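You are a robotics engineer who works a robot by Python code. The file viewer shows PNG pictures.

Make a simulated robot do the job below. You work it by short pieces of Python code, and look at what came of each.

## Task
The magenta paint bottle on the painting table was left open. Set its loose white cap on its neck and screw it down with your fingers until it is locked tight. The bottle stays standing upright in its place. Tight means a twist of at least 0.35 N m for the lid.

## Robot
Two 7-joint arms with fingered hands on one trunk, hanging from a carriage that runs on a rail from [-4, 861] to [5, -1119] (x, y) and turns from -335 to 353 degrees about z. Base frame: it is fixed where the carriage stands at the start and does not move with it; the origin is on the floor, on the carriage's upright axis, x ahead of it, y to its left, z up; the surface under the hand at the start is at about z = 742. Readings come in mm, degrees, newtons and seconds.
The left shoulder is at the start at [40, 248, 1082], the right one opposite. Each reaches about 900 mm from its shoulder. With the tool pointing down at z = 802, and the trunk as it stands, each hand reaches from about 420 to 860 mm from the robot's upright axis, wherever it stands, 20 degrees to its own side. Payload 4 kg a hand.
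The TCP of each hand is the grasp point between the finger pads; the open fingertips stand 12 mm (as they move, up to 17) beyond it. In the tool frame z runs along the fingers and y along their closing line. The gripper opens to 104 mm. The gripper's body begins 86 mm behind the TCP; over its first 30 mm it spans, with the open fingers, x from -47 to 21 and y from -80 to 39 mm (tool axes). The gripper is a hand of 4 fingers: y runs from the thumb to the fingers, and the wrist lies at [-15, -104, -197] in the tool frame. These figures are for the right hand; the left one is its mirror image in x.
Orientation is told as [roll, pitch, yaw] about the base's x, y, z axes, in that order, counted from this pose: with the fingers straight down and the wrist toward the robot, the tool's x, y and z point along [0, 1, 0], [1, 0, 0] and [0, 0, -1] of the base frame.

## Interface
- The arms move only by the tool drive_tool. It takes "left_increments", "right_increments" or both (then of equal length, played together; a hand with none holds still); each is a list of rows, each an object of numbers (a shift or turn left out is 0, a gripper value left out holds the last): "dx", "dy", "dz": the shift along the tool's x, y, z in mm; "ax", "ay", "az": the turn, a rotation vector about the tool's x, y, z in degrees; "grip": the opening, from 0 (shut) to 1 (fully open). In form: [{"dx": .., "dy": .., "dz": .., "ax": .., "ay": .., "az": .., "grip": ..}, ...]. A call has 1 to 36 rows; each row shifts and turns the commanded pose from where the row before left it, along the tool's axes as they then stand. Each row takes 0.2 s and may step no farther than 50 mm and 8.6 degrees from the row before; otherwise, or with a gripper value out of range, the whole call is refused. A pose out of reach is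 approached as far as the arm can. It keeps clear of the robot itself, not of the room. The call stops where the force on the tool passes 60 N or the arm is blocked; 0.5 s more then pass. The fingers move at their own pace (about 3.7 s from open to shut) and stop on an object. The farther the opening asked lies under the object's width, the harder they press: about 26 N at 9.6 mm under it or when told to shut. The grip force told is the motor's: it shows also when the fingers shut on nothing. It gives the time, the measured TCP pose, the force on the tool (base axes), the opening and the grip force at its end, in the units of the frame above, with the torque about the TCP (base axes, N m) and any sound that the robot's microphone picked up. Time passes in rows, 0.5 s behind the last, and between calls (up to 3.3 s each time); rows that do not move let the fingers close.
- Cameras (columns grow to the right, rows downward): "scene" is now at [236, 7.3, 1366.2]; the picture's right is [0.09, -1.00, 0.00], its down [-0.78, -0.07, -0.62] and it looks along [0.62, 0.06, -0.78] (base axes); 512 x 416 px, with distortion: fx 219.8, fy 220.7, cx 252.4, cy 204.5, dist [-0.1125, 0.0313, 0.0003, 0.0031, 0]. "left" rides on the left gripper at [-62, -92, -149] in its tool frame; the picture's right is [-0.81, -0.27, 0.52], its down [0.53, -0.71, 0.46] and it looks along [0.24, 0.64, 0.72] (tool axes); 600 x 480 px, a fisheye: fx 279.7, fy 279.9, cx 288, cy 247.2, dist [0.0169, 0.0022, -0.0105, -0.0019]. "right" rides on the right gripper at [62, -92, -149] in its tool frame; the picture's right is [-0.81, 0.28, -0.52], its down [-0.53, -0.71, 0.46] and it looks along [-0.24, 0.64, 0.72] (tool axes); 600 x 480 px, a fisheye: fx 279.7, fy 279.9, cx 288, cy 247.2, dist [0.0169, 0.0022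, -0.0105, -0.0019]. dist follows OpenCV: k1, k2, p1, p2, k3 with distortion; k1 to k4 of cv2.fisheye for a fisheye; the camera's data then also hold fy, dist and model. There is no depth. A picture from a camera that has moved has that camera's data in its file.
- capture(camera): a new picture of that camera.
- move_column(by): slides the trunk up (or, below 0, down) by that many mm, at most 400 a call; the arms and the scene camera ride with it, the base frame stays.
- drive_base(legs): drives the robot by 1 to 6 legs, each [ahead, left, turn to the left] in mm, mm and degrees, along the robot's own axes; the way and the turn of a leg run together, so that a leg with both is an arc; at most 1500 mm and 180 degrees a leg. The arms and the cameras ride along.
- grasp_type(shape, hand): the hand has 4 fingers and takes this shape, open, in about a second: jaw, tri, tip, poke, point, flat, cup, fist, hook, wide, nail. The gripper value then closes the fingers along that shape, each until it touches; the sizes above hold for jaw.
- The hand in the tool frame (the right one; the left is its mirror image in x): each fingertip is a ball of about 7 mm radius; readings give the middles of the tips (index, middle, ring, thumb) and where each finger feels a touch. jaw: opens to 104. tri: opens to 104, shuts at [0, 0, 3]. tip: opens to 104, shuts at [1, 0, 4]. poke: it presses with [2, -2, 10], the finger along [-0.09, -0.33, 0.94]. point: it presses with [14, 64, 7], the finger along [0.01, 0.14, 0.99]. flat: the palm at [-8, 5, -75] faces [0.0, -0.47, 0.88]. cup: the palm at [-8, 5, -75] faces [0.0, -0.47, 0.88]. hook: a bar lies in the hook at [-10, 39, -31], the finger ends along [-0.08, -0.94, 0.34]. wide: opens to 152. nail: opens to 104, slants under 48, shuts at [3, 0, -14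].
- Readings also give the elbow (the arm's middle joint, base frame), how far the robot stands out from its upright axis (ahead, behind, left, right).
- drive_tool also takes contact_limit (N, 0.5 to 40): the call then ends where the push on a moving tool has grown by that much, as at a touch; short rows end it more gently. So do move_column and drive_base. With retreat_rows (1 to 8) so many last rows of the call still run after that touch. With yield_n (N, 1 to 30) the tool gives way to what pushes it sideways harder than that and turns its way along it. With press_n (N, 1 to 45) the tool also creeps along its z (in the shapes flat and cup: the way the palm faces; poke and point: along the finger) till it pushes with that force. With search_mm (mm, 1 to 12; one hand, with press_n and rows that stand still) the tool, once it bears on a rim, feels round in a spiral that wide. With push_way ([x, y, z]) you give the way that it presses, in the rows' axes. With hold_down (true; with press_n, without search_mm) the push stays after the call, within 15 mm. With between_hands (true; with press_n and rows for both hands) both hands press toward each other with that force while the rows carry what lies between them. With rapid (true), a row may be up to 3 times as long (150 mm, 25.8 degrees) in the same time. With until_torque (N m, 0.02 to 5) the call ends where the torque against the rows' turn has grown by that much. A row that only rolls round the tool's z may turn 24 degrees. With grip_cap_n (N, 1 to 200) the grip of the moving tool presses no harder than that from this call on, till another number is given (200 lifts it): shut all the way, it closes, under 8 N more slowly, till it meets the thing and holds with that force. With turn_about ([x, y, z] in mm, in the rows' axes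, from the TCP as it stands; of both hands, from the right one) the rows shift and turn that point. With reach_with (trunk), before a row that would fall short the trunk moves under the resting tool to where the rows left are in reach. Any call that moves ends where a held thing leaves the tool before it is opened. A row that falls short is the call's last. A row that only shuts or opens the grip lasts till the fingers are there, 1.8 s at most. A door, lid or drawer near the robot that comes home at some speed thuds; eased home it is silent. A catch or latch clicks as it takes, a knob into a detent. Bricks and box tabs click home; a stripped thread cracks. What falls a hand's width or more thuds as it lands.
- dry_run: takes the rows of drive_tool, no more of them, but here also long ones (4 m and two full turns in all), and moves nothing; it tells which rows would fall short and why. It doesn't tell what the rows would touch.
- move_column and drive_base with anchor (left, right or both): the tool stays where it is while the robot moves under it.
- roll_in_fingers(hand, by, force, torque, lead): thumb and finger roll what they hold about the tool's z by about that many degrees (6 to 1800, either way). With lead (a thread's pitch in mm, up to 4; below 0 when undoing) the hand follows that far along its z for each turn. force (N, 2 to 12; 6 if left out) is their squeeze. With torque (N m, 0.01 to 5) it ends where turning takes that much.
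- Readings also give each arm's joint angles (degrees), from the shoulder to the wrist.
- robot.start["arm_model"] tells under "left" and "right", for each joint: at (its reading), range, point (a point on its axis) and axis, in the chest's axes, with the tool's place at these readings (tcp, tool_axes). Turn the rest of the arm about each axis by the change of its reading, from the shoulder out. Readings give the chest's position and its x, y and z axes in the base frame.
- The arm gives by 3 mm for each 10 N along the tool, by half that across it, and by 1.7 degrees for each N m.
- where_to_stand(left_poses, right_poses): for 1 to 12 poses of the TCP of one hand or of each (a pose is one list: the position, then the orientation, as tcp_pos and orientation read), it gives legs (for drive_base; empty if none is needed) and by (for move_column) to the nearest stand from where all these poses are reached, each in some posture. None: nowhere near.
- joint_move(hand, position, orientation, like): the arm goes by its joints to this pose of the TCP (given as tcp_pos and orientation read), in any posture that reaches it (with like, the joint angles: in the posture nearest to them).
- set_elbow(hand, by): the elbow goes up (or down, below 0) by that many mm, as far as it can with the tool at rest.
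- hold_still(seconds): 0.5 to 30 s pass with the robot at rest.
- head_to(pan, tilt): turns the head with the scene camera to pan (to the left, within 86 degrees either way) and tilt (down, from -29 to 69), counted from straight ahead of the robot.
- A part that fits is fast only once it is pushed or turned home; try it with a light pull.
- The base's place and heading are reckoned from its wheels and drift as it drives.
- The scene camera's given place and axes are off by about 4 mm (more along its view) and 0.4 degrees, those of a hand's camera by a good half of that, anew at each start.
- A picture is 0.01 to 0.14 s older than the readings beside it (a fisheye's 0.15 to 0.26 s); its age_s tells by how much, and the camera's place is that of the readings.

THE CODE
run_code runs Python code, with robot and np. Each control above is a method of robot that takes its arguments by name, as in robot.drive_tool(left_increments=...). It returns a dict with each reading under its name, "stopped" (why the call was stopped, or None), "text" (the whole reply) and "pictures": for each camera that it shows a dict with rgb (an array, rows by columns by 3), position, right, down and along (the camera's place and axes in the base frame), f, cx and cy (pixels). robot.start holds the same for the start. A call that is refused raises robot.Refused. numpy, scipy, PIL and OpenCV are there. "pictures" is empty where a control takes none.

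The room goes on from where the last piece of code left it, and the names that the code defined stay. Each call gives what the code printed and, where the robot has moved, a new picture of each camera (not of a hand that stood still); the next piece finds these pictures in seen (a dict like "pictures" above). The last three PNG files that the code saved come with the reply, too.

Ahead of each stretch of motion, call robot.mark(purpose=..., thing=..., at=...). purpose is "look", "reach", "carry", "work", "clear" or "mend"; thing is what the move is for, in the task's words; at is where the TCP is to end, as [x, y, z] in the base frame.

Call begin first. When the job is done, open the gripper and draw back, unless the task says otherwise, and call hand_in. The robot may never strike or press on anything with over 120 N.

Request:
begin()

```text
The code runs in /workdir/runs/start0.
clock: 0.0
left_tcp_pos: [520.1, 244.9, 1092.4]
left_orientation: [0.0, 0.1, 0.0]
left_force: [-0.3, -1.0, -0.4]
left_moment: [0.02, 0.0, -0.02]
left_width: 103.3
left_grip_force: 0.0
left_shape: jaw
left_fingertips: [[-5.9, 58.0, 3.1], [11.5, 59.1, 3.3], [28.1, 60.1, 0.6], [-0.8, -59.1, 1.3]]
left_joint angles: [97.2, 58.1, -64.4, 112.1, -104.3, 95.3, -130.1]
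left_elbow: [229.6, 509.5, 1118.9]
right_tcp_pos: [599.3, -212.0, 1052.2]
right_orientation: [0.0, 0.0, 0.0]
right_force: [0.9, 0.0, 0.6]
right_moment: [0.03, -0.01, -0.03]
right_width: 103.6
right_grip_force: 0.1
right_shape: jaw
right_fingertips: [[6.1, 57.6, 2.7], [-9.9, 59.3, 3.8], [-27.3, 59.2, -0.2], [-0.7, -59.3, 2.0]]
right_joint angles: [86.7, 45.0, -59.7, 99.1, -117.0, 93.6, -134.3]
right_elbow: [291.3, -461.0, 1083.9]
trunk travel left (down, up): [-364.0, 399.0]
robot x, y, heading: [-0.8, 0.4, -0.1]
stands out: [676.0, 94.0, 587.0, 540.0]
chest position: [0.4, 0.0, 1081.5]
chest axes: [[1.0, 0.0, 0.0], [0.0, 1.0, 0.0], [0.0, 0.0, 1.0]]
head pan, tilt: [5.4, 51.5]
at 0 s; pictures: scene, right, left
```

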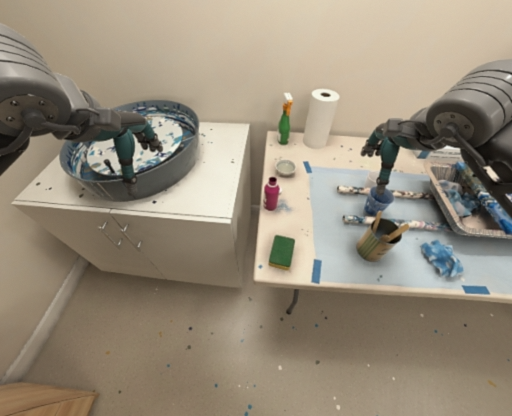

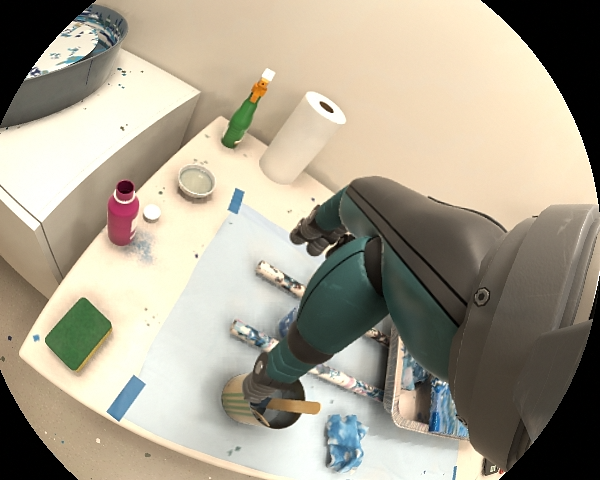

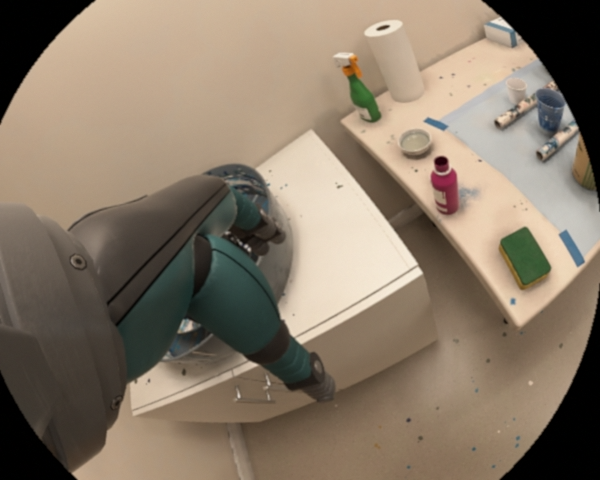

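```python
import cv2, json
from PIL import Image
S=robot.start
print(S.keys())
for k,p in S['pictures'].items():
    print(k,{a:(b if a!='rgb' else b.shape) for a,b in p.items()})
print(json.dumps(S['arm_model'],default=lambda o:np.array(o).tolist()))
def crop(p,x0,y0,x1,y1,s,name):
    im=Image.fromarray(p['rgb']).crop((x0,y0,x1,y1)).resize(((x1-x0)*s,(y1-y0)*s),Image.BICUBIC); im.save(name)
P=S['pictures']
crop(P['scene'],245,150,325,230,10,'a.png')
crop(P['right'],90,160,190,260,9,'b.png')
crop(P['left'],400,135,490,225,10,'c.png')
```

```text
dict_keys(['stopped', 'text', 'clock', 'left_tcp_pos', 'left_orientation', 'left_force', 'left_moment', 'left_width', 'left_grip_force', 'left_shape', 'left_fingertips', 'left_joint angles', 'left_elbow', 'right_tcp_pos', 'right_orientation', 'right_force', 'right_moment', 'right_width', 'right_grip_force', 'right_shape', 'right_fingertips', 'right_joint angles', 'right_elbow', 'trunk travel left (down, up)', 'robot x, y, heading', 'stands out', 'chest position', 'chest axes', 'head pan, tilt', 'pictures', 'arm_model'])
scene {'position': array([ 236. ,    7.3, 1366.2]), 'right': array([ 0.0948, -0.9955,  0.    ]), 'down': array([-0.7795, -0.0743, -0.6219]), 'along': array([ 0.6191,  0.059 , -0.7831]), 'f': 219.8, 'cx': 252.4, 'cy': 204.5, 'fy': 220.7, 'dist': array([-0.1125,  0.0313,  0.0003,  0.0031,  0.    ]), 'model': 'radial', 'age_s': 0.045, 'rgb': (416, 512, 3)}
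right {'position': array([ 507.6, -149.6, 1201.6]), 'right': array([ 0.276 , -0.8099,  0.5177]), 'down': array([-0.7134, -0.5336, -0.4543]), 'along': array([ 0.6441, -0.2438, -0.725 ]), 'f': 279.7, 'cx': 288.0, 'cy': 247.2, 'fy': 279.9, 'dist': array([ 0.0169,  0.0022, -0.0105, -0.0019]), 'model': 'fisheye', 'age_s': 0.186, 'rgb': (480, 600, 3)}
left {'position': array([ 426.6,  184. , 1241.9]), 'right': array([-0.2746, -0.8105, -0.5173]), 'down': array([-0.713 ,  0.5326, -0.4561]), 'along': array([ 0.6452,  0.2436, -0.7241]), 'f': 279.7, 'cx': 288.0, 'cy': 247.2, 'fy': 279.9, 'dist': array([ 0.0169,  0.0022, -0.0105, -0.0019]), 'model': 'fisheye', 'age_s': 0.219, 'rgb': (480, 600, 3)}
{"left": {"at": [97.22, 58.11, -64.42, 112.1, -104.28, 95.35, -130.12], "range": [[-66.0, 170.0], [-23.0, 147.0], [-147.0, 147.0], [2.0, 144.0], [-164.0, 164.0], [-115.0, 115.0], [-172.0, 172.0]], "point": [[40.0, 176.5, 0.0], [40.0, 248.3, 0.0], [91.0, 330.9, 6.5], [231.7, 509.1, 37.7], [306.2, 442.2, 97.5], [415.3, 260.3, 207.7], [448.4, 260.3, 163.8]], "axis": [[0.0, -1.0, 0.0], [-0.1257, 0.0, 0.9921], [-0.5241, -0.8491, -0.0664], [0.4771, -0.2281, -0.8487], [-0.4564, 0.761, -0.4611], [0.6102, 0.6449, 0.4603], [-0.6022, 0.0001, 0.7983]], "slides": [false, false, false, false, false, false, false], "tcp": [519.8, 245.3, 10.6], "tool_axes": [[-0.0005, 1.0, -0.0004], [1.0, 0.0005, 0.0005], [0.0005, -0.0004, -1.0]]}, "right": {"at": [86.7, 45.01, -59.66, 99.1, -116.97, 93.6, -134.31], "range": [[-66.0, 170.0], [-23.0, 147.0], [-147.0, 147.0], [2.0, 144.0], [-164.0, 164.0], [-115.0, 115.0], [-172.0, 172.0]], "point": [[40.0, -176.5, 0.0], [40.0, -248.3, 0.0], [108.7, -317.1, -3.9], [288.7, -459.0, 1.2], [371.6, -397.1, 55.1], [495.6, -226.4, 167.4], [528.7, -226.4, 123.4]], "axis": [[0.0, -1.0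, 0.0], [-0.0576, 0.0, -0.9983], [0.7058, -0.7072, -0.0407], [-0.3069, -0.3571, 0.8822], [0.5188, 0.7143, 0.4696], [-0.5719, 0.6983, -0.4304], [0.6016, 0.0004, -0.7988]], "slides": [false, false, false, false, false, false, false], "tcp": [600.0, -211.3, -29.9], "tool_axes": [[-0.0004, 1.0, 0.0002], [1.0, 0.0004, -0.0002], [-0.0002, 0.0002, -1.0]]}}
at 0 s; pictures: a.png, b.png, c.png
```

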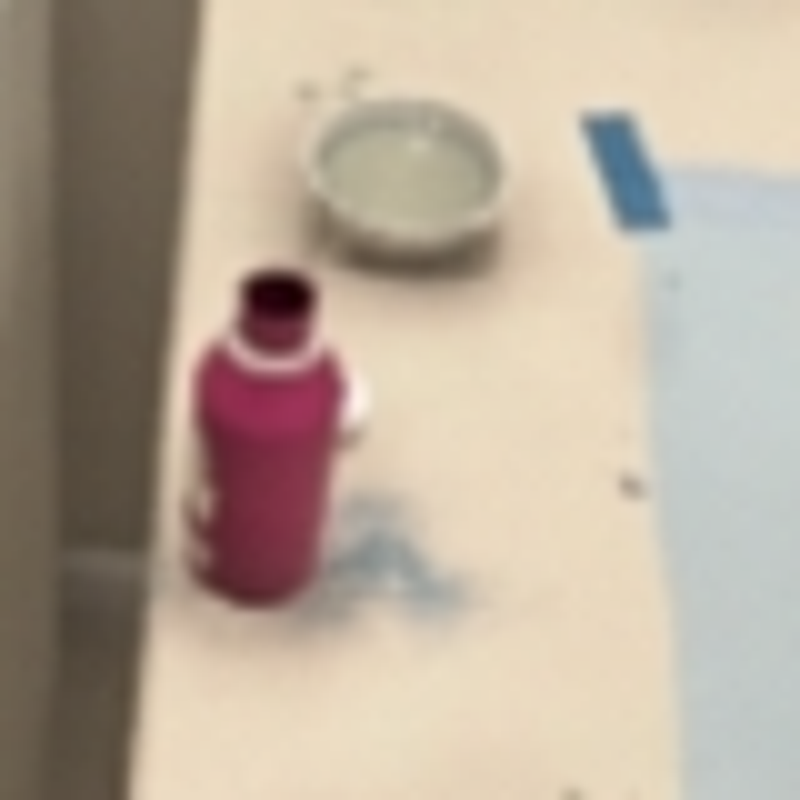

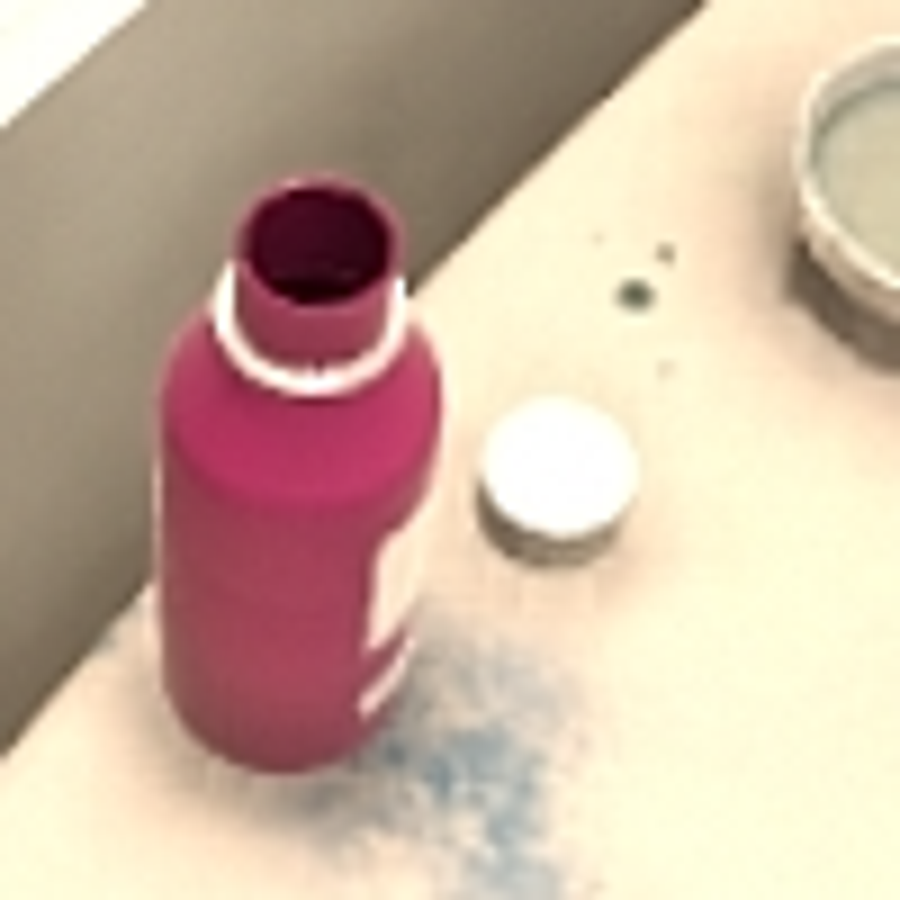

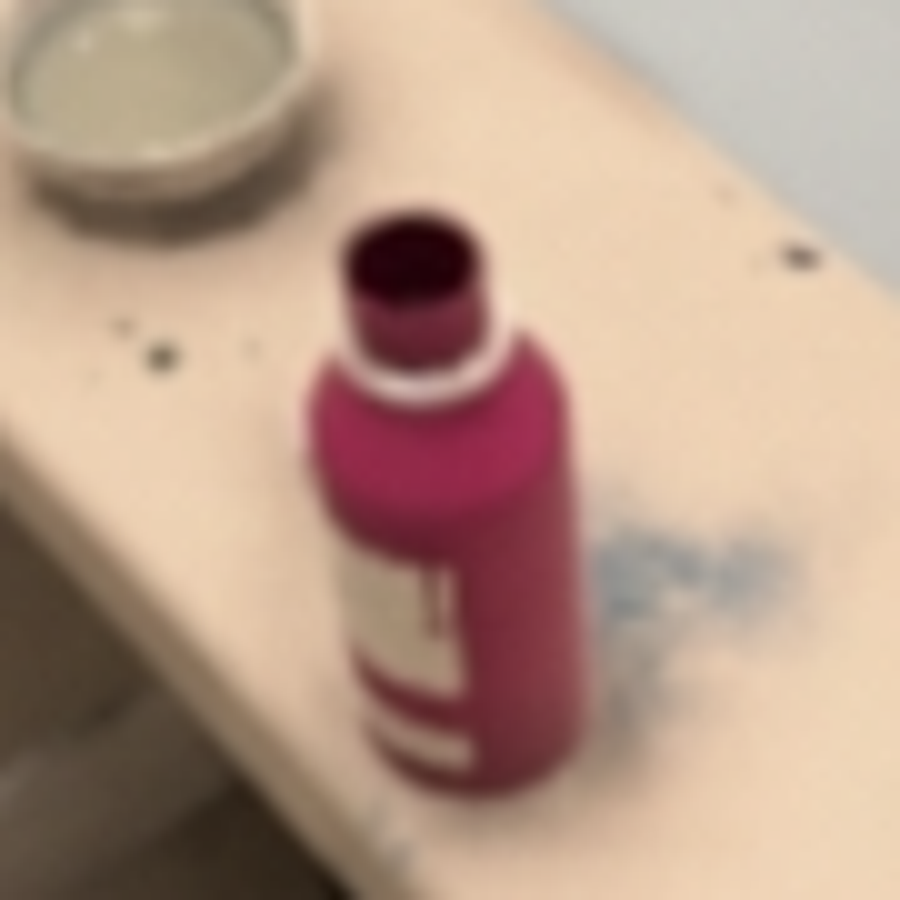

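```python
from scipy.spatial.transform import Rotation as Rot
from scipy.optimize import least_squares
def Kof(p): return np.array([[p['f'],0,p['cx']],[0,p['fy'],p['cy']],[0,0,1.]])
def Rof(p):
    M=np.array([p['right'],p['down'],p['along']],float); u,_,v=np.linalg.svd(M); return u@v
def ray(p,u,v):
    pt=np.array([[[u,v]]],float)
    if p['model']=='fisheye': n=cv2.fisheye.undistortPoints(pt,Kof(p),np.array(p['dist'],float))[0,0]
    else: n=cv2.undistortPointsIter(pt,Kof(p),np.array(p['dist'],float),None,None,(3,100,1e-9))[0,0]
    d=Rof(p).T@np.array([n[0],n[1],1]); return np.array(p['position'],float),d/np.linalg.norm(d)
def proj(p,X):
    X=np.atleast_2d(np.array(X,float)); c=(X-p['position'])@Rof(p).T
    if p['model']=='fisheye':
        r=np.hypot(c[:,0],c[:,1]); th=np.arctan2(r,c[:,2]); k=p['dist']
        td=th*(1+k[0]*th**2+k[1]*th**4+k[2]*th**6+k[3]*th**8)
        return np.c_[p['f']*td*c[:,0]/r+p['cx'],p['fy']*td*c[:,1]/r+p['cy']]
    return cv2.projectPoints(c.reshape(-1,1,3),np.zeros(3),np.zeros(3),Kof(p),np.array(p['dist'],float))[0][:,0]
def tri(obs):
    A=np.zeros((3,3));b=np.zeros(3);rs=[ray(*o) for o in obs]
    for o,d in rs:
        M=np.eye(3)-np.outer(d,d);A+=M;b+=M@o
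    X=np.linalg.solve(A,b)
    return X.round(1),[round(np.linalg.norm(np.cross(X-o,d)),1) for o,d in rs]
def onz(p,u,v,z):
    o,d=ray(p,u,v); return (o+d*(z-o[2])/d[2]).round(1)
def cp(x0,y0,s,u,v): return (x0+u/s-.5,y0+v/s-.5)
sc=lambda u,v:(P['scene'],*cp(245,150,10,u,v)); rc=lambda u,v:(P['right'],*cp(90,160,9,u,v)); lc=lambda u,v:(P['left'],*cp(400,135,10,u,v))
print('neck',tri([sc(278,295),rc(318,243),lc(411,260)]))
print('neck r l',tri([rc(318,243),lc(411,260)]))
print('spot',tri([rc(635,295),lc(161,358)]))
print('spot2',tri([sc(631,487),lc(799,257),(P['right'],196,256)]))
print('bowl',tri([sc(407,168),(P['right'],196.5,180),(P['left'],415.5,141.5)]))
for z in (750,755,760): print('cap',onz(*rc(560,467),z),onz(*rc(482,467),z),onz(*rc(638,467),z),onz(*sc(369,397),z))
print('table corner',tri([(P['scene'],254,279),(P['right'],19,353),(P['left'],519,325)]))
print('cab corner front',tri([(P['scene'],232,219),(P['left'],421,273)]))
print('cab corner back',tri([(P['scene'],250,123),(P['left'],311,129),(P['right'],200,91)]))
print('sponge',tri([(P['scene'],282,251),(P['left'],525,255),(P['right'],78,333)]))
print('towel',tri([(P['scene'],325,94.5),(P['left'],384,28),(P['right'],326,107)]))
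print('spray',tri([(P['scene'],288,96),(P['left'],344,58),(P['right'],268,75)]))
print('can',tri([(P['scene'],386,231),(P['right'],275,402)]))
for k in P: crop(P[k],0,0,P[k]['rgb'].shape[1],P[k]['rgb'].shape[0],2,k+'.png')
```

```text
neck (array([726. ,  -5. , 877.4]), [np.float64(4.1), np.float64(2.5), np.float64(2.5)])
neck r l (array([725.9,  -3.1, 875.3]), [np.float64(1.1), np.float64(1.1)])
spot (array([852. ,  -7.6, 741.6]), [np.float64(1.6), np.float64(1.6)])
spot2 (array([ 774.2, -143.5,  743.2]), [np.float64(4.4), np.float64(2.5), np.float64(2.9)])
bowl (array([909.9, -57. , 769.2]), [np.float64(5.5), np.float64(2.2), np.float64(3.5)])
cap [795.6 -24.2 750. ] [784.8 -11.1 750. ] [806.5 -37.4 750. ] [807.1 -48.8 750. ]
cap [792.4 -25.6 755. ] [781.8 -12.6 755. ] [803.2 -38.6 755. ] [802.5 -48.3 755. ]
cap [789.2 -27.  760. ] [778.7 -14.2 760. ] [799.8 -39.9 760. ] [797.9 -47.9 760. ]
table corner (array([454.1,  25.6, 741.6]), [np.float64(3.7), np.float64(1.4), np.float64(3.4)])
cab corner front (array([637.1, 121.1, 760.1]), [np.float64(10.7), np.float64(10.7)])
cab corner back (array([1213.8,  122.7,  770.1]), [np.float64(10.6), np.float64(5.9), np.float64(5.8)])
sponge (array([539.6, -49.6, 767.3]), [np.float64(3.4), np.float64(2.4), np.float64(1.5)])
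towel (array([1127.7, -193.9,  973.2]), [np.float64(5.1), np.float64(2.0), np.float64(3.3)])
spray (array([1118.8,  -45.8,  958.9]), [np.float64(7.8), np.float64(4.8), np.float64(3.6)])
can (array([ 567.9, -319.6,  875.3]), [np.float64(2.1), np.float64(2.1)])
at 0 s; pictures: scene.png, right.png, left.png
```

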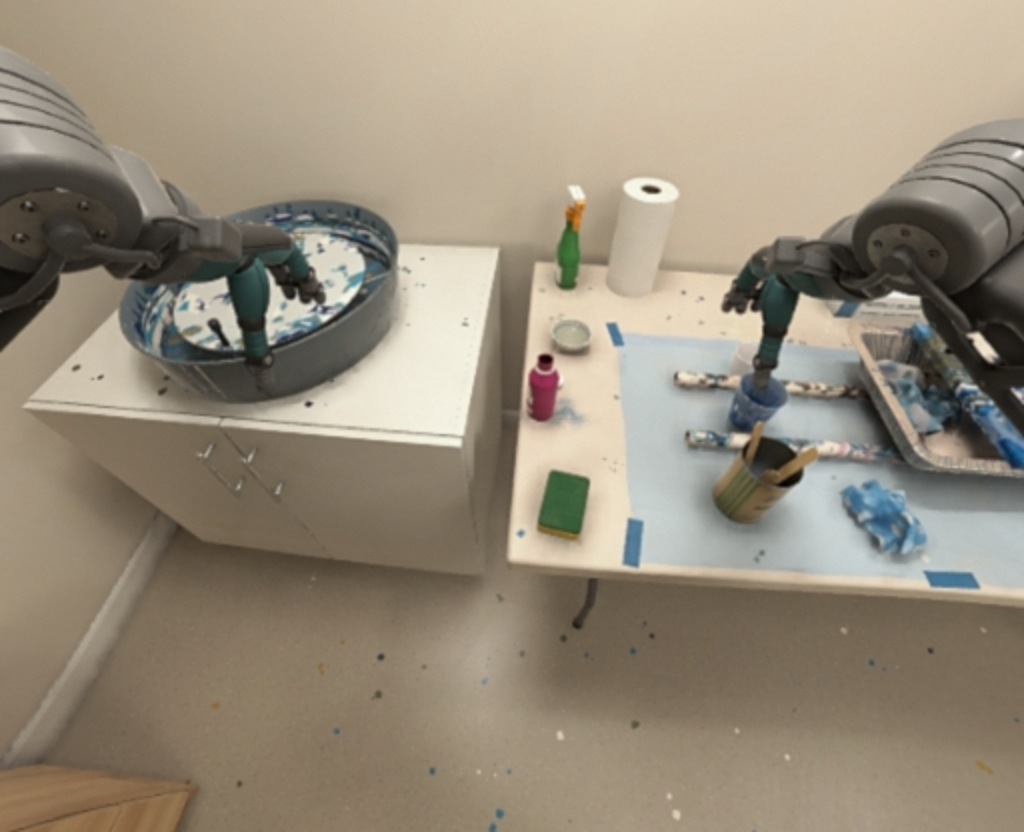

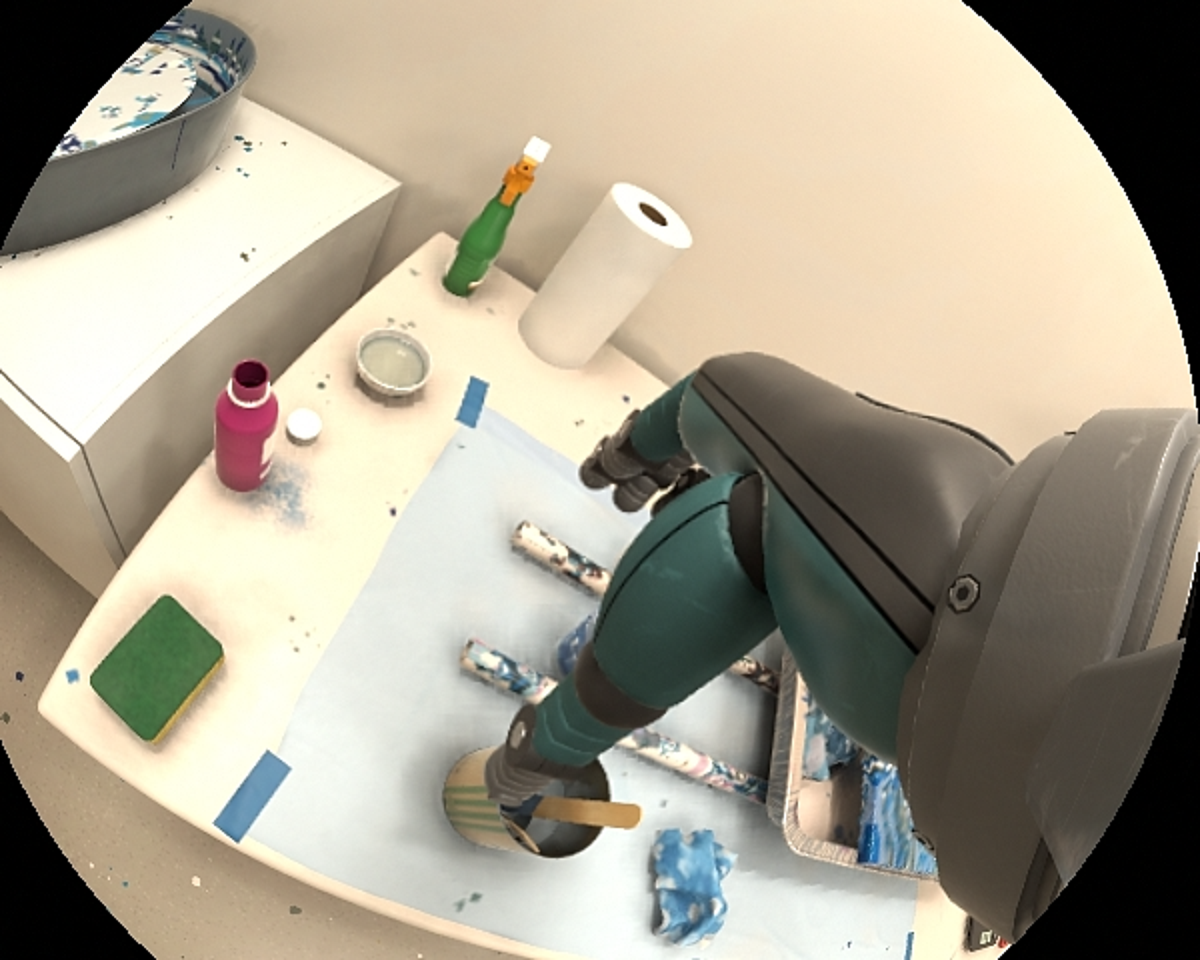

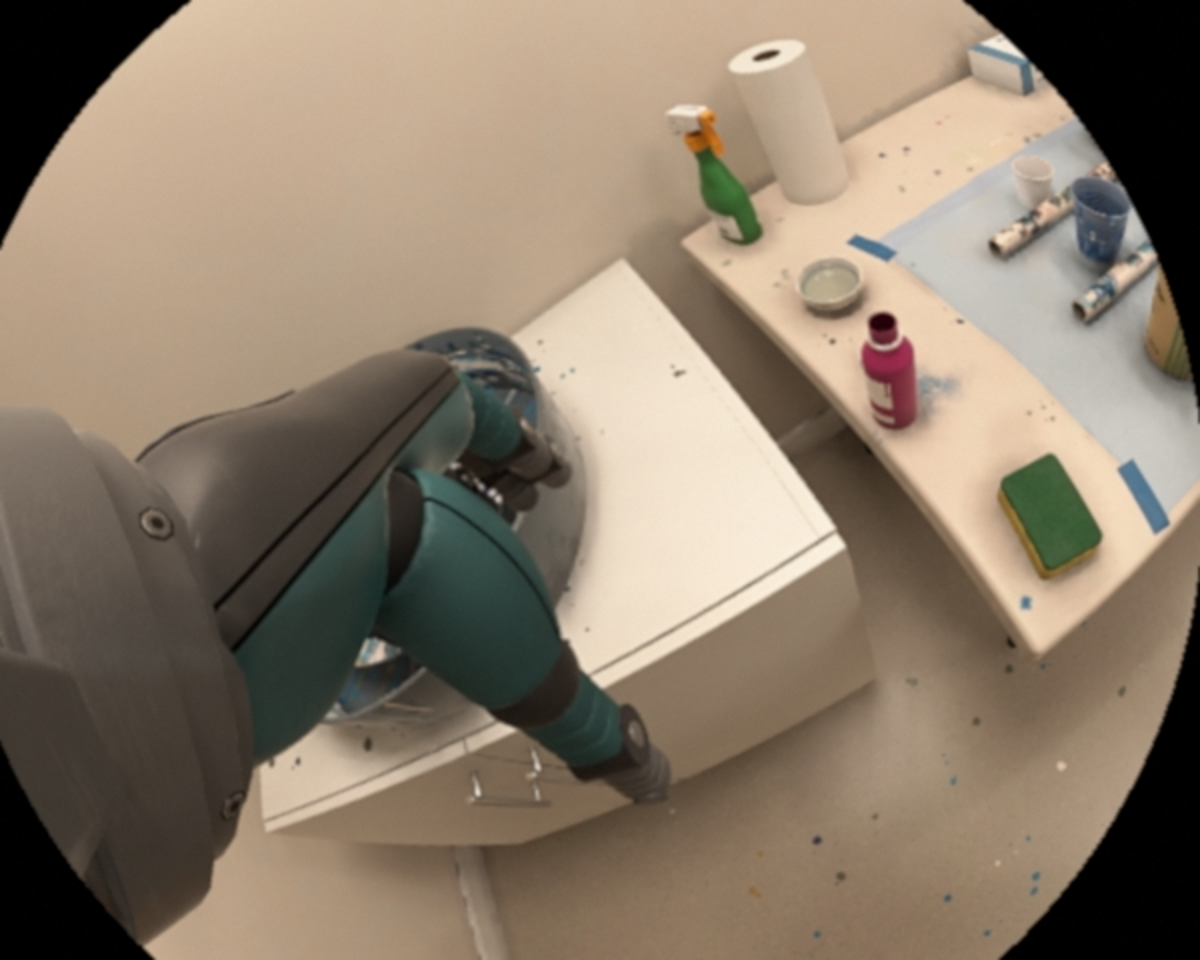

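```python
print('cab front corner',tri([(P['right'],39.5,222.5),(P['left'],417.5,266)]))
print('cab back corner',tri([(P['right'],200.5,91.5),(P['left'],311,129)]))
print('stick1',tri([(P['scene'],407,226),(P['right'],320,407)]))
for z in (900,930,960): print('stick2',onz(P['scene'],380,212,z))
print('blue cup',tri([(P['scene'],381,195),(P['left'],550,98)]))
def circ(c,r,z,n=48):
    t=np.linspace(0,2*np.pi,n); return np.c_[c[0]+r*np.cos(t),c[1]+r*np.sin(t),np.full(n,z)]
def over(p,curves,box,s,name=None):
    x0,y0,x1,y1=box
    im=np.array(Image.fromarray(p['rgb']).crop(box).resize(((x1-x0)*s,(y1-y0)*s),Image.BICUBIC))
    for cu in curves:
        uv=(proj(p,cu)+.5-[x0,y0])*s
        if len(uv)==1: cv2.circle(im,tuple(uv[0].round().astype(int)),3,(255,0,0),-1)
        else: cv2.polylines(im,[(uv*16).round().astype(np.int32)],False,(0,255,0),1,cv2.LINE_AA,4)
    if name: Image.fromarray(im).save(name)
    return im
B=np.array([726,-3.5]); C=np.array([791,-26.])
cur=[circ(B,13.5,875.5),circ(B,16,855),circ(B,25,835),circ(B,25,743),circ(C,16,757),circ(C,16,742)]
over(P['right'],cur,(90,160,190,260),9,'a.png');over(P['left'],cur,(400,135,490,225),10,'b.png');over(P['scene'],cur,(245,150,325,230),10,'c.png')
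R0=np.array([[0,1,0],[1,0,0],[0,0,-1.]]).T
def Rori(o): return Rot.from_euler('xyz',o,degrees=True).as_matrix()@R0
def oriR(R): return Rot.from_matrix(R@R0.T).as_euler('xyz',degrees=True)
def Rside(a,tilt):
    a=np.radians(a);t=np.radians(tilt)
    z=np.array([np.cos(a)*np.cos(t),np.sin(a)*np.cos(t),-np.sin(t)]); y=np.array([-np.sin(a),np.cos(a),0]); return np.c_[np.cross(y,z),y,z]
print(oriR(Rside(-60,10)))
print(robot.where_to_stand(left_poses=[[726,-4,805,*oriR(Rside(-60,10))]],right_poses=[[791,-26,755,0,0,60],[726,-4,870,0,0,90],[726,-4,870,0,0,0],[726,-4,870,0,0,-60]]))
```

```text
cab front corner (array([643.5, 125.9, 757.8]), [np.float64(1.1), np.float64(1.1)])
cab back corner (array([1221.2,  127.9,  762.5]), [np.float64(2.3), np.float64(2.3)])
stick1 (array([ 581.4, -379.1,  886.2]), [np.float64(0.3), np.float64(0.3)])
stick2 [ 611.7 -305.4  900. ]
stick2 [ 587.5 -285.3  930. ]
stick2 [ 563.3 -265.2  960. ]
blue cup (array([ 735.2, -371.5,  833.9]), [np.float64(1.5), np.float64(1.5)])
[-80.   0.  30.]
{'stopped': None, 'text': 'legs: [[0.3, -69.8, 0.0], [0.0, 0.0, 30.0]]\nby: -200.0', 'legs': [[0.3, -69.8, 0.0], [0.0, 0.0, 30.0]], 'by': -200.0, 'pictures': {}}
at 0 s; pictures: scene, a.png, b.png, c.png
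```

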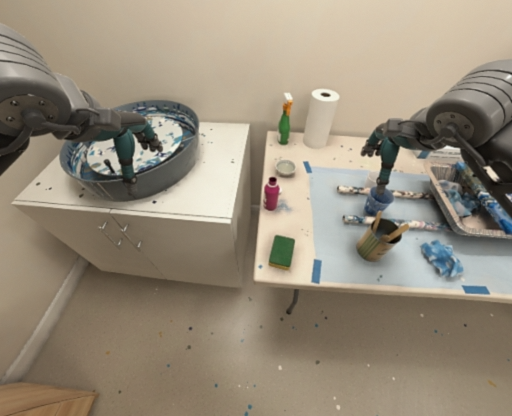

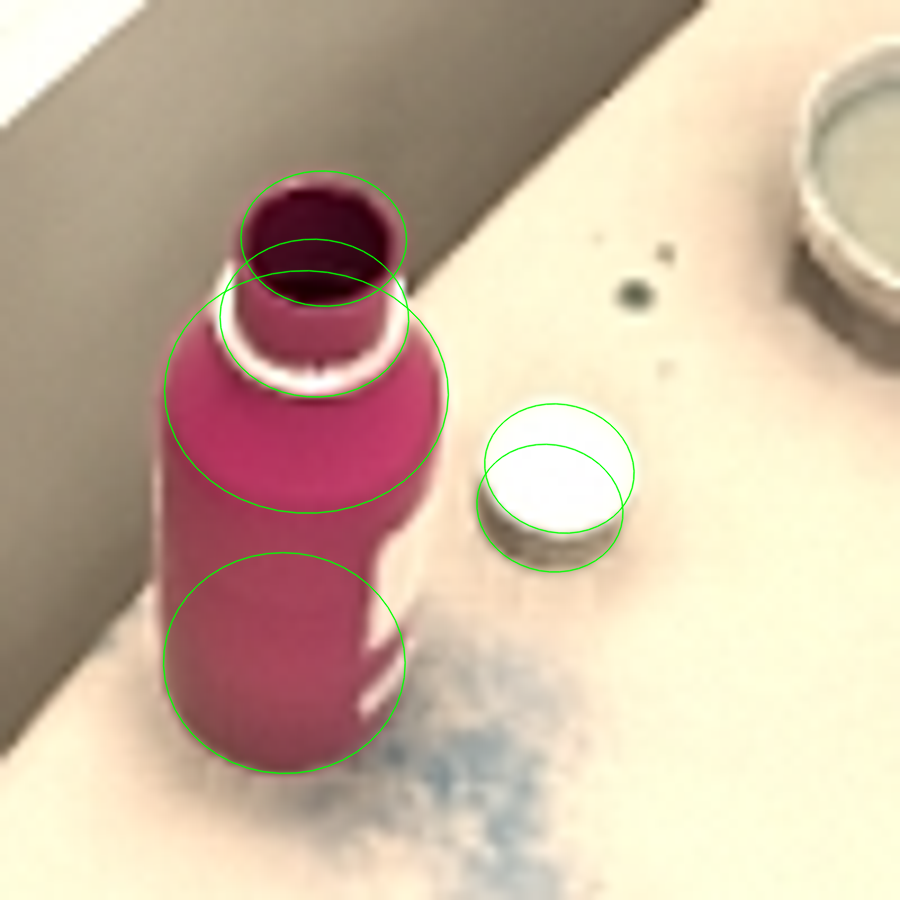

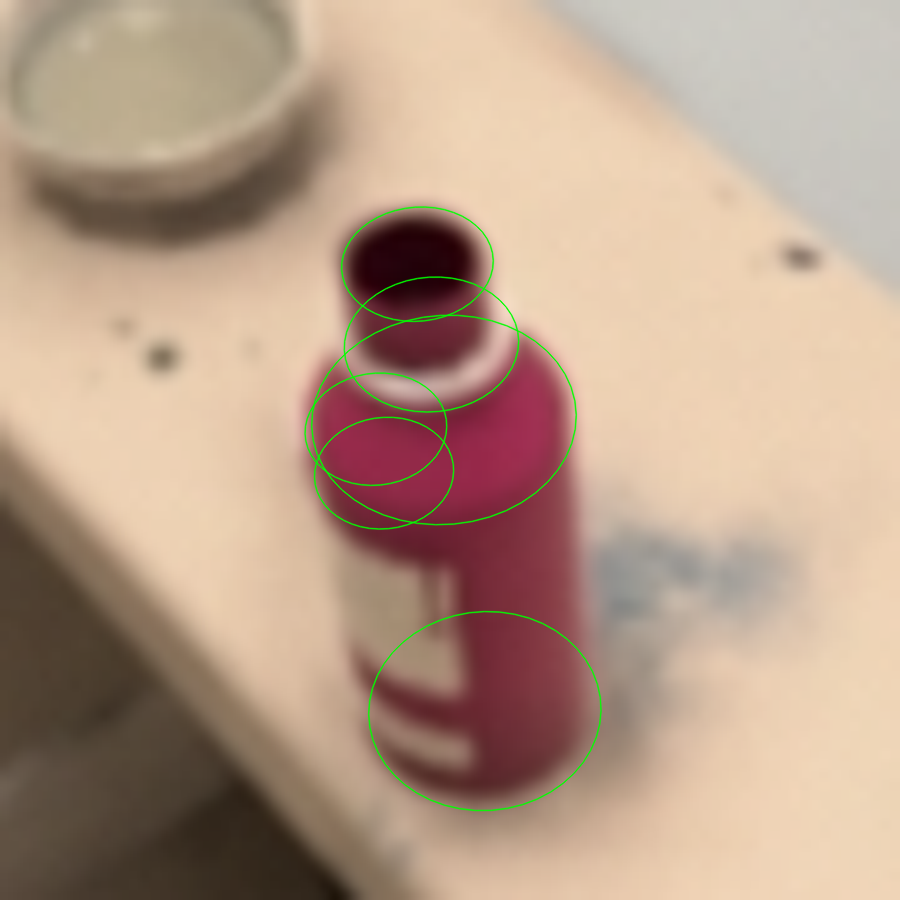

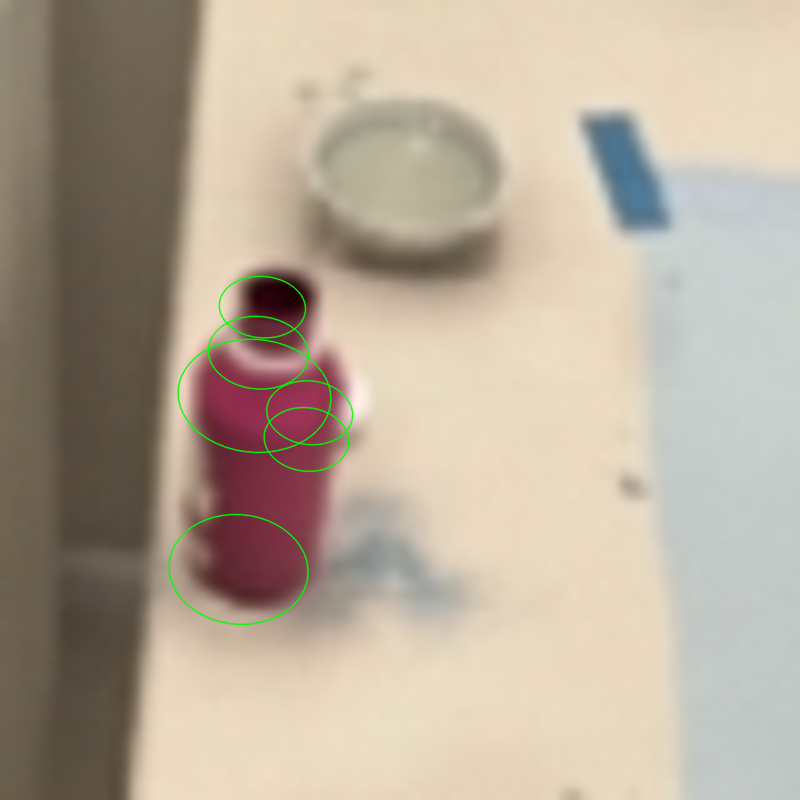

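```python
AM=S['arm_model']
def fk(h,q,full=False):
    m=AM[h];R=np.eye(3);t=np.zeros(3);pts=[];axs=[]
    for i in range(7):
        a=np.array(m['axis'][i]);a=a/np.linalg.norm(a);p=np.array(m['point'][i])
        pts.append(R@p+t);axs.append(R@a)
        Ri=cv2.Rodrigues(a*np.radians(q[i]-m['at'][i]))[0]
        t=R@(p-Ri@p)+t;R=R@Ri
    X=R@np.array(m['tcp'])+t;Rt=R@np.array(m['tool_axes']).T
    return (X,Rt,np.array(pts),np.array(axs)) if full else (X,Rt)
def ik(h,X,R,q0,stand,marg=4,it=60):
    c=np.array([0,stand[0],stand[2]]);Rz=cv2.Rodrigues(np.array([0,0,np.radians(stand[1])]))[0]
    Xc=Rz.T@(np.array(X)-c);Rc=Rz.T@R
    rg=np.array(AM[h]['range']);lo=rg[:,0]+marg;hi=rg[:,1]-marg;lo[3]=15
    q=np.clip(np.array(q0,float),lo,hi)
    for _ in range(it):
        x,r,pts,axs=fk(h,q,True)
        e=np.r_[(Xc-x)/300,cv2.Rodrigues(Rc@r.T)[0].ravel()]
        if np.linalg.norm(e)<1e-3:break
        J=np.r_[np.cross(axs,x-pts).T/300,axs.T];w=np.ones(7)
        for k in range(3):
            Jw=J*w;dq=np.degrees(w*(Jw.T@np.linalg.solve(Jw@Jw.T+2e-3*np.eye(6),e)))
            bad=((q<=lo+1e-6)&(dq<0))|((q>=hi-1e-6)&(dq>0))
            if not bad.any():break
            w[bad]=0
        dq*=min(1,15/max(1e-9,abs(dq).max()));q=np.clip(q+dq,lo,hi)
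    return q,np.linalg.norm(e),(pts@Rz.T+c)
def yawrange(X,stand):
    q0,e,_=ik('right',X,Rori([0,0,20]),AM['right']['at'],stand)
    if e>5e-3:return None
    out=[]
    for sg in(-1,1):
        q=q0;y=20
        while abs(y)<200:
            q,e,_=ik('right',X,Rori([0,0,y+sg*10]),q,stand,it=25)
            if e>5e-3:break
            y+=sg*10
        out.append(y)
    return out
for z in (1081,980,900):
  for y in (-70,0,70):
    for hd in (0,15,25,35):
        st=(y,hd,z)
        print(st,'cap',yawrange([791,-26,753],st),'neck',yawrange([726,-4,873],st),'left',[(a,t) for a in(-75,-60,-45) for t in (0,15) if ik('left',[726,-4,803],Rside(a,t),AM['left']['at'],st)[1]<5e-3])
```

```text
(-70, 0, 1081) cap None neck [-20, 30] left [(-75, 0), (-75, 15), (-60, 0), (-60, 15), (-45, 0)]
(-70, 15, 1081) cap [-20, 30] neck [-60, 40] left [(-60, 0), (-60, 15), (-45, 0)]
(-70, 25, 1081) cap [-50, 30] neck [-80, 40] left [(-60, 0), (-60, 15)]
(-70, 35, 1081) cap [-80, 40] neck [-110, 50] left []
(0, 0, 1081) cap None neck [-40, 30] left [(-75, 0), (-75, 15), (-60, 0), (-60, 15)]
(0, 15, 1081) cap [-40, 30] neck [-80, 40] left [(-75, 0), (-75, 15), (-60, 0), (-60, 15)]
(0, 25, 1081) cap [-70, 30] neck [-100, 40] left [(-60, 15)]
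(0, 35, 1081) cap [-90, 30] neck [-120, 40] left []
(70, 0, 1081) cap None neck [-60, 30] left [(-75, 0), (-75, 15), (-60, 0)]
(70, 15, 1081) cap [-60, 20] neck [-100, 30] left [(-75, 15), (-60, 0)]
(70, 25, 1081) cap [-80, 30] neck [-120, 40] left []
(70, 35, 1081) cap [-110, 30] neck [-140, 40] left []
(-70, 0, 980) cap None neck [-10, 30] left [(-75, 0), (-75, 15), (-60, 0), (-60, 15)]
(-70, 15, 980) cap [-30, 30] neck [-60, 40] left [(-75, 0), (-75, 15), (-60, 0), (-60, 15)]
(-70, 25, 980) cap [-60, 30] neck [-80, 40] left [(-75, 15), (-60, 0), (-60, 15)]
(-70, 35, 980) cap [-80, 40] neck [-90, 50] left []
(0, 0, 980) cap None neck [-40, 30] left [(-75, 0), (-75, 15), (-60, 0)]
(0, 15, 980) cap [-50, 30] neck [-80, 40] left [(-75, 0), (-75, 15), (-60, 0)]
(0, 25, 980) cap [-80, 30] neck [-90, 40] left [(-75, 15), (-60, 0), (-60, 15)]
(0, 35, 980) cap [-100, 30] neck [-100, 40] left []
(70, 0, 980) cap None neck [-60, 20] left [(-75, 0), (-75, 15), (-45, 15)]
(70, 15, 980) cap [-70, 20] neck [-90, 30] left [(-75, 0), (-75, 15)]
(70, 25, 980) cap [-90, 30] neck [-100, 30] left []
(70, 35, 980) cap [-110, 30] neck [-100, 40] left []
(-70, 0, 900) cap None neck [0, 20] left [(-75, 0), (-75, 15), (-60, 0), (-60, 15)]
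(-70, 15, 900) cap [-30, 30] neck [-50, 30] left [(-75, 0), (-75, 15), (-60, 0), (-60, 15)]
(-70, 25, 900) cap [-60, 30] neck [-70, 40] left [(-75, 0), (-75, 15), (-60, 0), (-60, 15)]
(-70, 35, 900) cap [-80, 40] neck [-80, 40] left [(-60, 0), (-60, 15)]
(0, 0, 900) cap None neck [-30, 20] left [(-75, 0), (-75, 15), (-60, 0), (-45, 15)]
(0, 15, 900) cap [-50, 30] neck [-70, 30] left [(-75, 0), (-75, 15), (-60, 0), (-45, 15)]
(0, 25, 900) cap [-70, 30] neck [-80, 40] left [(-75, 0), (-75, 15), (-60, 0), (-60, 15), (-45, 15)]
(0, 35, 900) cap [-100, 30] neck [-80, 40] left []
(70, 0, 900) cap None neck [-50, 20] left [(-75, 0), (-75, 15), (-45, 15)]
(70, 15, 900) cap [-70, 20] neck [-80, 30] left [(-75, 0), (-75, 15), (-45, 15)]
(70, 25, 900) cap [-90, 30] neck [-90, 30] left [(-60, 15)]
(70, 35, 900) cap [-110, 30] neck [-80, 30] left []
at 0 s; pictures: none, as the robot has not moved
```

```python
np.set_printoptions(suppress=True,precision=1,linewidth=170)
for st in [(-30,22,1081),(-30,22,980)]:
    print(st)
    for X in ([791,-26,753],[726,-4,873]):
        q=AM['right']['at']
        for y in (20,30,40,50,60,20,0,-30,-60,-90,-110):
            q,e,pts=ik('right',X,Rori([0,0,y]),q,st,it=200)
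            print(X,y,q,round(e,4),pts[3])
    for a in (-80,-70,-60,-50):
        for t in (0,15):
            q,e,pts=ik('left',[726,-4,803],Rside(a,t),AM['left']['at'],st,it=200);print(a,t,q,round(e,4),pts[3],pts[5])
```

```text
(-30, 22, 1081)
[791, -26, 753] 20 [  66.1   36.8  -68.9   63.7 -128.6   54.4 -147.6] 0.0 [ 433.3 -307.5  978.7]
[791, -26, 753] 30 [  66.    37.3  -68.1   61.7 -120.    51.1 -162.9] 0.0004 [ 433.  -310.4  979.6]
[791, -26, 753] 40 [  88.5   38.9 -110.6   63.1  -90.    33.1 -168. ] 0.0467 [ 448.6 -312.4 1063. ]
[791, -26, 753] 50 [  98.9   40.3 -127.2   68.6  -86.    24.5 -168. ] 0.2132 [ 442.3 -338.4 1072.8]
[791, -26, 753] 60 [ 102.    45.2 -128.    73.4  -95.5   22.7 -168. ] 0.4272 [ 438.9 -327.9 1144.8]
[791, -26, 753] 20 [  96.8   33.2 -127.    63.7  -97.    32.7 -134.4] 0.0001 [ 453.4 -284.  1096.6]
[791, -26, 753] 0 [  98.6   28.2 -130.9   63.7 -105.5   42.9 -105.7] 0.0007 [ 454.9 -257.5 1105.4]
[791, -26, 753] -30 [  95.5   18.9 -130.5   52.9 -101.8   61.7  -83.2] 0.0007 [ 453.3 -204.2 1091.5]
[791, -26, 753] -60 [  83.6    1.4 -127.3   15.   -92.5   79.3  -78.4] 0.0063 [ 421.4 -109.7 1026.3]
[791, -26, 753] -90 [  83.7    2.1 -121.6   15.   -91.7   92.1  -54.7] 0.1495 [ 423.  -111.7 1029.4]
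[791, -26, 753] -110 [  83.3    3.9 -112.8   15.   -92.7   99.1  -38.5] 0.235 [ 426.4 -118.8 1031.2]
[726, -4, 873] 20 [  72.5   43.5  -66.5   85.6 -127.8   71.8 -137.9] 0.0003 [ 434.9 -340.9 1016.2]
[726, -4, 873] 30 [  72.2   44.7  -65.7   84.4 -121.6   67.3 -150.1] 0.0002 [ 432.8 -347.5 1016.4]
[726, -4, 873] 40 [  72.    45.1  -64.8   82.2 -114.3   64.3 -163.6] 0.0002 [ 431.9 -350.2 1016.4]
[726, -4, 873] 50 [ 101.    47.3 -108.    83.   -90.    44.1 -168. ] 0.0559 [ 433.5 -358.6 1117.3]
[726, -4, 873] 60 [ 112.3   48.2 -123.5   87.6  -87.7   36.  -168. ] 0.2171 [ 425.1 -378.8 1118.2]
[726, -4, 873] 20 [ 114.7   39.2 -128.3   85.6 -100.1   44.8 -124. ] 0.0004 [ 432.  -324.3 1175.2]
[726, -4, 873] 0 [ 115.6   33.7 -130.1   84.8 -104.4   55.7 -100.2] 0.0002 [ 434.7 -295.3 1185.6]
[726, -4, 873] -30 [ 113.3   24.2 -129.9   75.8  -99.1   73.3  -76.6] 0.0003 [ 439.5 -240.8 1183.5]
[726, -4, 873] -60 [ 107.5   14.3 -128.8   57.7  -89.2   89.7  -60.6] 0.0001 [ 440.1 -181.7 1159.2]
[726, -4, 873] -90 [  95.9   -0.2 -128.3   21.   -81.1  105.8  -53.6] 0.0003 [ 421.6 -100.2 1095.4]
[726, -4, 873] -110 [  95.2   -2.1 -138.    15.   -64.8  111.   -39.5] 0.0784 [ 418.7  -94.  1087.4]
-80 0 [  45.   -11.2  -38.1   41.5  -82.5   27.1 -168. ] 0.2448 [192.7 205.1 870.7] [539.4 171.1 814.4]
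-80 15 [  53.9  -11.4  -47.6   35.9  -83.5   26.4 -168. ] 0.1107 [218.1 216.8 904.7] [563.6 165.7 854.6]
-70 0 [  66.2  -19.  -120.7   15.  -110.2  -32.2  -58.5] 0.0231 [240.1 193.9 946.5] [553.7 144.9 792.3]
-70 15 [  75.1  -12.3 -119.3   32.  -109.2  -16.6  -68.4] 0.0004 [255.1 238.4 986.7] [561.3 142.8 839.6]
-60 0 [  51.1  -15.1  -58.4   29.9 -158.4  -15.1  -75.5] 0.0002 [215.5 206.5 901. ] [537.  114.5 788.1]
-60 15 [  51.8   -9.9  -59.8   44.1 -158.2    6.5  -81.7] 0.0004 [213.1 235.7 898.2] [538.4 112.1 839.6]
-50 0 [  41.6  -19.   -41.4   37.7 -133.8  -10.4 -120.7] 0.0004 [191.7 180.6 872. ] [519.3  80.1 788. ]
-50 15 [  39.7  -19.   -31.8   46.7 -160.    10.6 -111.5] 0.0819 [186.4 182.7 865.6] [528.3 102.3 831.9]
(-30, 22, 980)
[791, -26, 753] 20 [  73.3   38.9  -65.9   68.6 -125.2   64.8 -149.2] 0.0001 [ 441.5 -315.6  914.2]
[791, -26, 753] 30 [  73.    39.4  -64.8   66.7 -118.1   61.8 -162.9] 0.0003 [ 440.7 -318.7  913.8]
[791, -26, 753] 40 [  95.9   42.3 -105.4   67.9  -90.    44.  -168. ] 0.0472 [ 444.2 -330.3  998.4]
[791, -26, 753] 50 [ 106.4   44.6 -121.4   73.8  -85.9   35.6 -168. ] 0.2204 [ 435.2 -357.7 1002.7]
[791, -26, 753] 60 [ 117.    44.9 -136.2   79.   -85.1   27.6 -168. ] 0.4244 [ 423.3 -375.5 1037.5]
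[791, -26, 753] 20 [ 112.6   32.2 -137.    68.7  -82.1   35.6 -140. ] 0.0007 [ 440.9 -286.8 1068.9]
[791, -26, 753] 0 [ 115.    25.5 -143.    68.6  -88.4   43.  -111.6] 0.001 [ 438.6 -253.5 1084.8]
[791, -26, 753] -30 [ 111.    16.8 -142.5   58.5  -86.1   62.   -87.4] 0.0007 [ 440.2 -201.9 1070.6]
[791, -26, 753] -60 [  99.9    4.9 -141.9   30.4  -76.7   82.5  -76.7] 0.0002 [ 434.1 -131.9 1011.9]
[791, -26, 753] -90 [  93.5    0.6 -137.2   15.   -75.2   97.9  -59.3] 0.1198 [ 425.4 -107.3  977.1]
[791, -26, 753] -110 [  92.9    2.7 -127.8   15.   -77.5  105.2  -42.1] 0.2077 [ 428.9 -114.9  977.6]
[726, -4, 873] 20 [  81.4   41.6  -63.2   83.5 -122.7   81.1 -141.6] 0.0 [ 444.2 -328.7  954.7]
[726, -4, 873] 30 [  80.7   42.7  -61.9   82.3 -117.2   77.4 -153.1] 0.0001 [ 442.4 -334.7  952.7]
[726, -4, 873] 40 [  80.2   43.   -60.6   80.1 -111.    75.  -165.4] 0.0002 [ 441.6 -336.7  951.1]
[726, -4, 873] 50 [  99.    49.1  -89.7   82.3  -93.6   60.5 -168. ] 0.0963 [ 424.6 -365.4 1051.2]
[726, -4, 873] 60 [  98.6   50.9  -89.7   88.1  -96.    58.5 -168. ] 0.2303 [ 419.7 -378.2 1048.8]
[726, -4, 873] 20 [ 101.9   44.7  -93.5   83.5 -107.3   68.2 -135.5] 0.0 [ 436.6 -344.3 1030.2]
[726, -4, 873] 0 [ 103.6   40.4  -96.1   82.7 -113.7   78.2 -113.5] 0.0001 [ 441.4 -321.  1039.8]
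[726, -4, 873] -30 [ 104.    30.8  -98.    73.6 -115.3   94.7  -88.3] 0.0003 [ 448.3 -267.6 1047.3]
[726, -4, 873] -60 [ 102.3   19.   -98.2   54.9 -112.5  108.9  -69.5] 0.0002 [ 446.7 -200.3 1043.3]
[726, -4, 873] -90 [ 104.4   -3.8 -143.    15.9  -66.7  111.   -61.4] 0.0108 [ 410.6  -89.1 1036.3]
[726, -4, 873] -110 [ 109.6    2.1 -143.    29.1  -57.3  111.   -37.3] 0.1268 [ 419.  -121.2 1066. ]
-80 0 [  50.1  -19.   -20.8   42.   -96.    36.2 -168. ] 0.072 [220.3 201.8 807.7] [571.6 168.  804.7]
-80 15 [  63.7  -11.2  -51.6   35.9  -76.    29.3 -165.3] 0.0001 [245.  243.6 858.2] [589.4 169.2 839.6]
-70 0 [  74.6   -4.3  -99.2   44.4 -110.2  -17.   -75.7] 0.0004 [250.6 280.  890.3] [560.3 145.5 788.1]
-70 15 [  69.9   -2.   -78.7   50.8  -96.9    8.5 -115.6] 0.0006 [243.  291.  874.6] [561.3 142.8 839.6]
-60 0 [  49.7   -9.   -51.3   53.6 -157.8    4.   -80. ] 0.0002 [207.6 241.1 790.1] [537.  114.5 788.1]
-60 15 [  60.2   -3.5  -65.2   58.7 -159.9   19.2  -67.6] 0.0 [227.2 278.1 831.4] [538.4 112.1 839.6]
-50 0 [  38.4  -19.   -30.7   56.8 -160.     8.  -104.2] 0.0619 [182.  181.4 759.9] [524.3  98.7 782.3]
-50 15 [  67.8   -1.4  -73.9   58.6 -160.    27.9  -52.8] 0.1627 [247.4 303.2 899.7] [544.7 117.1 860.9]
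at 0 s; pictures: none, as the robot has not moved
```

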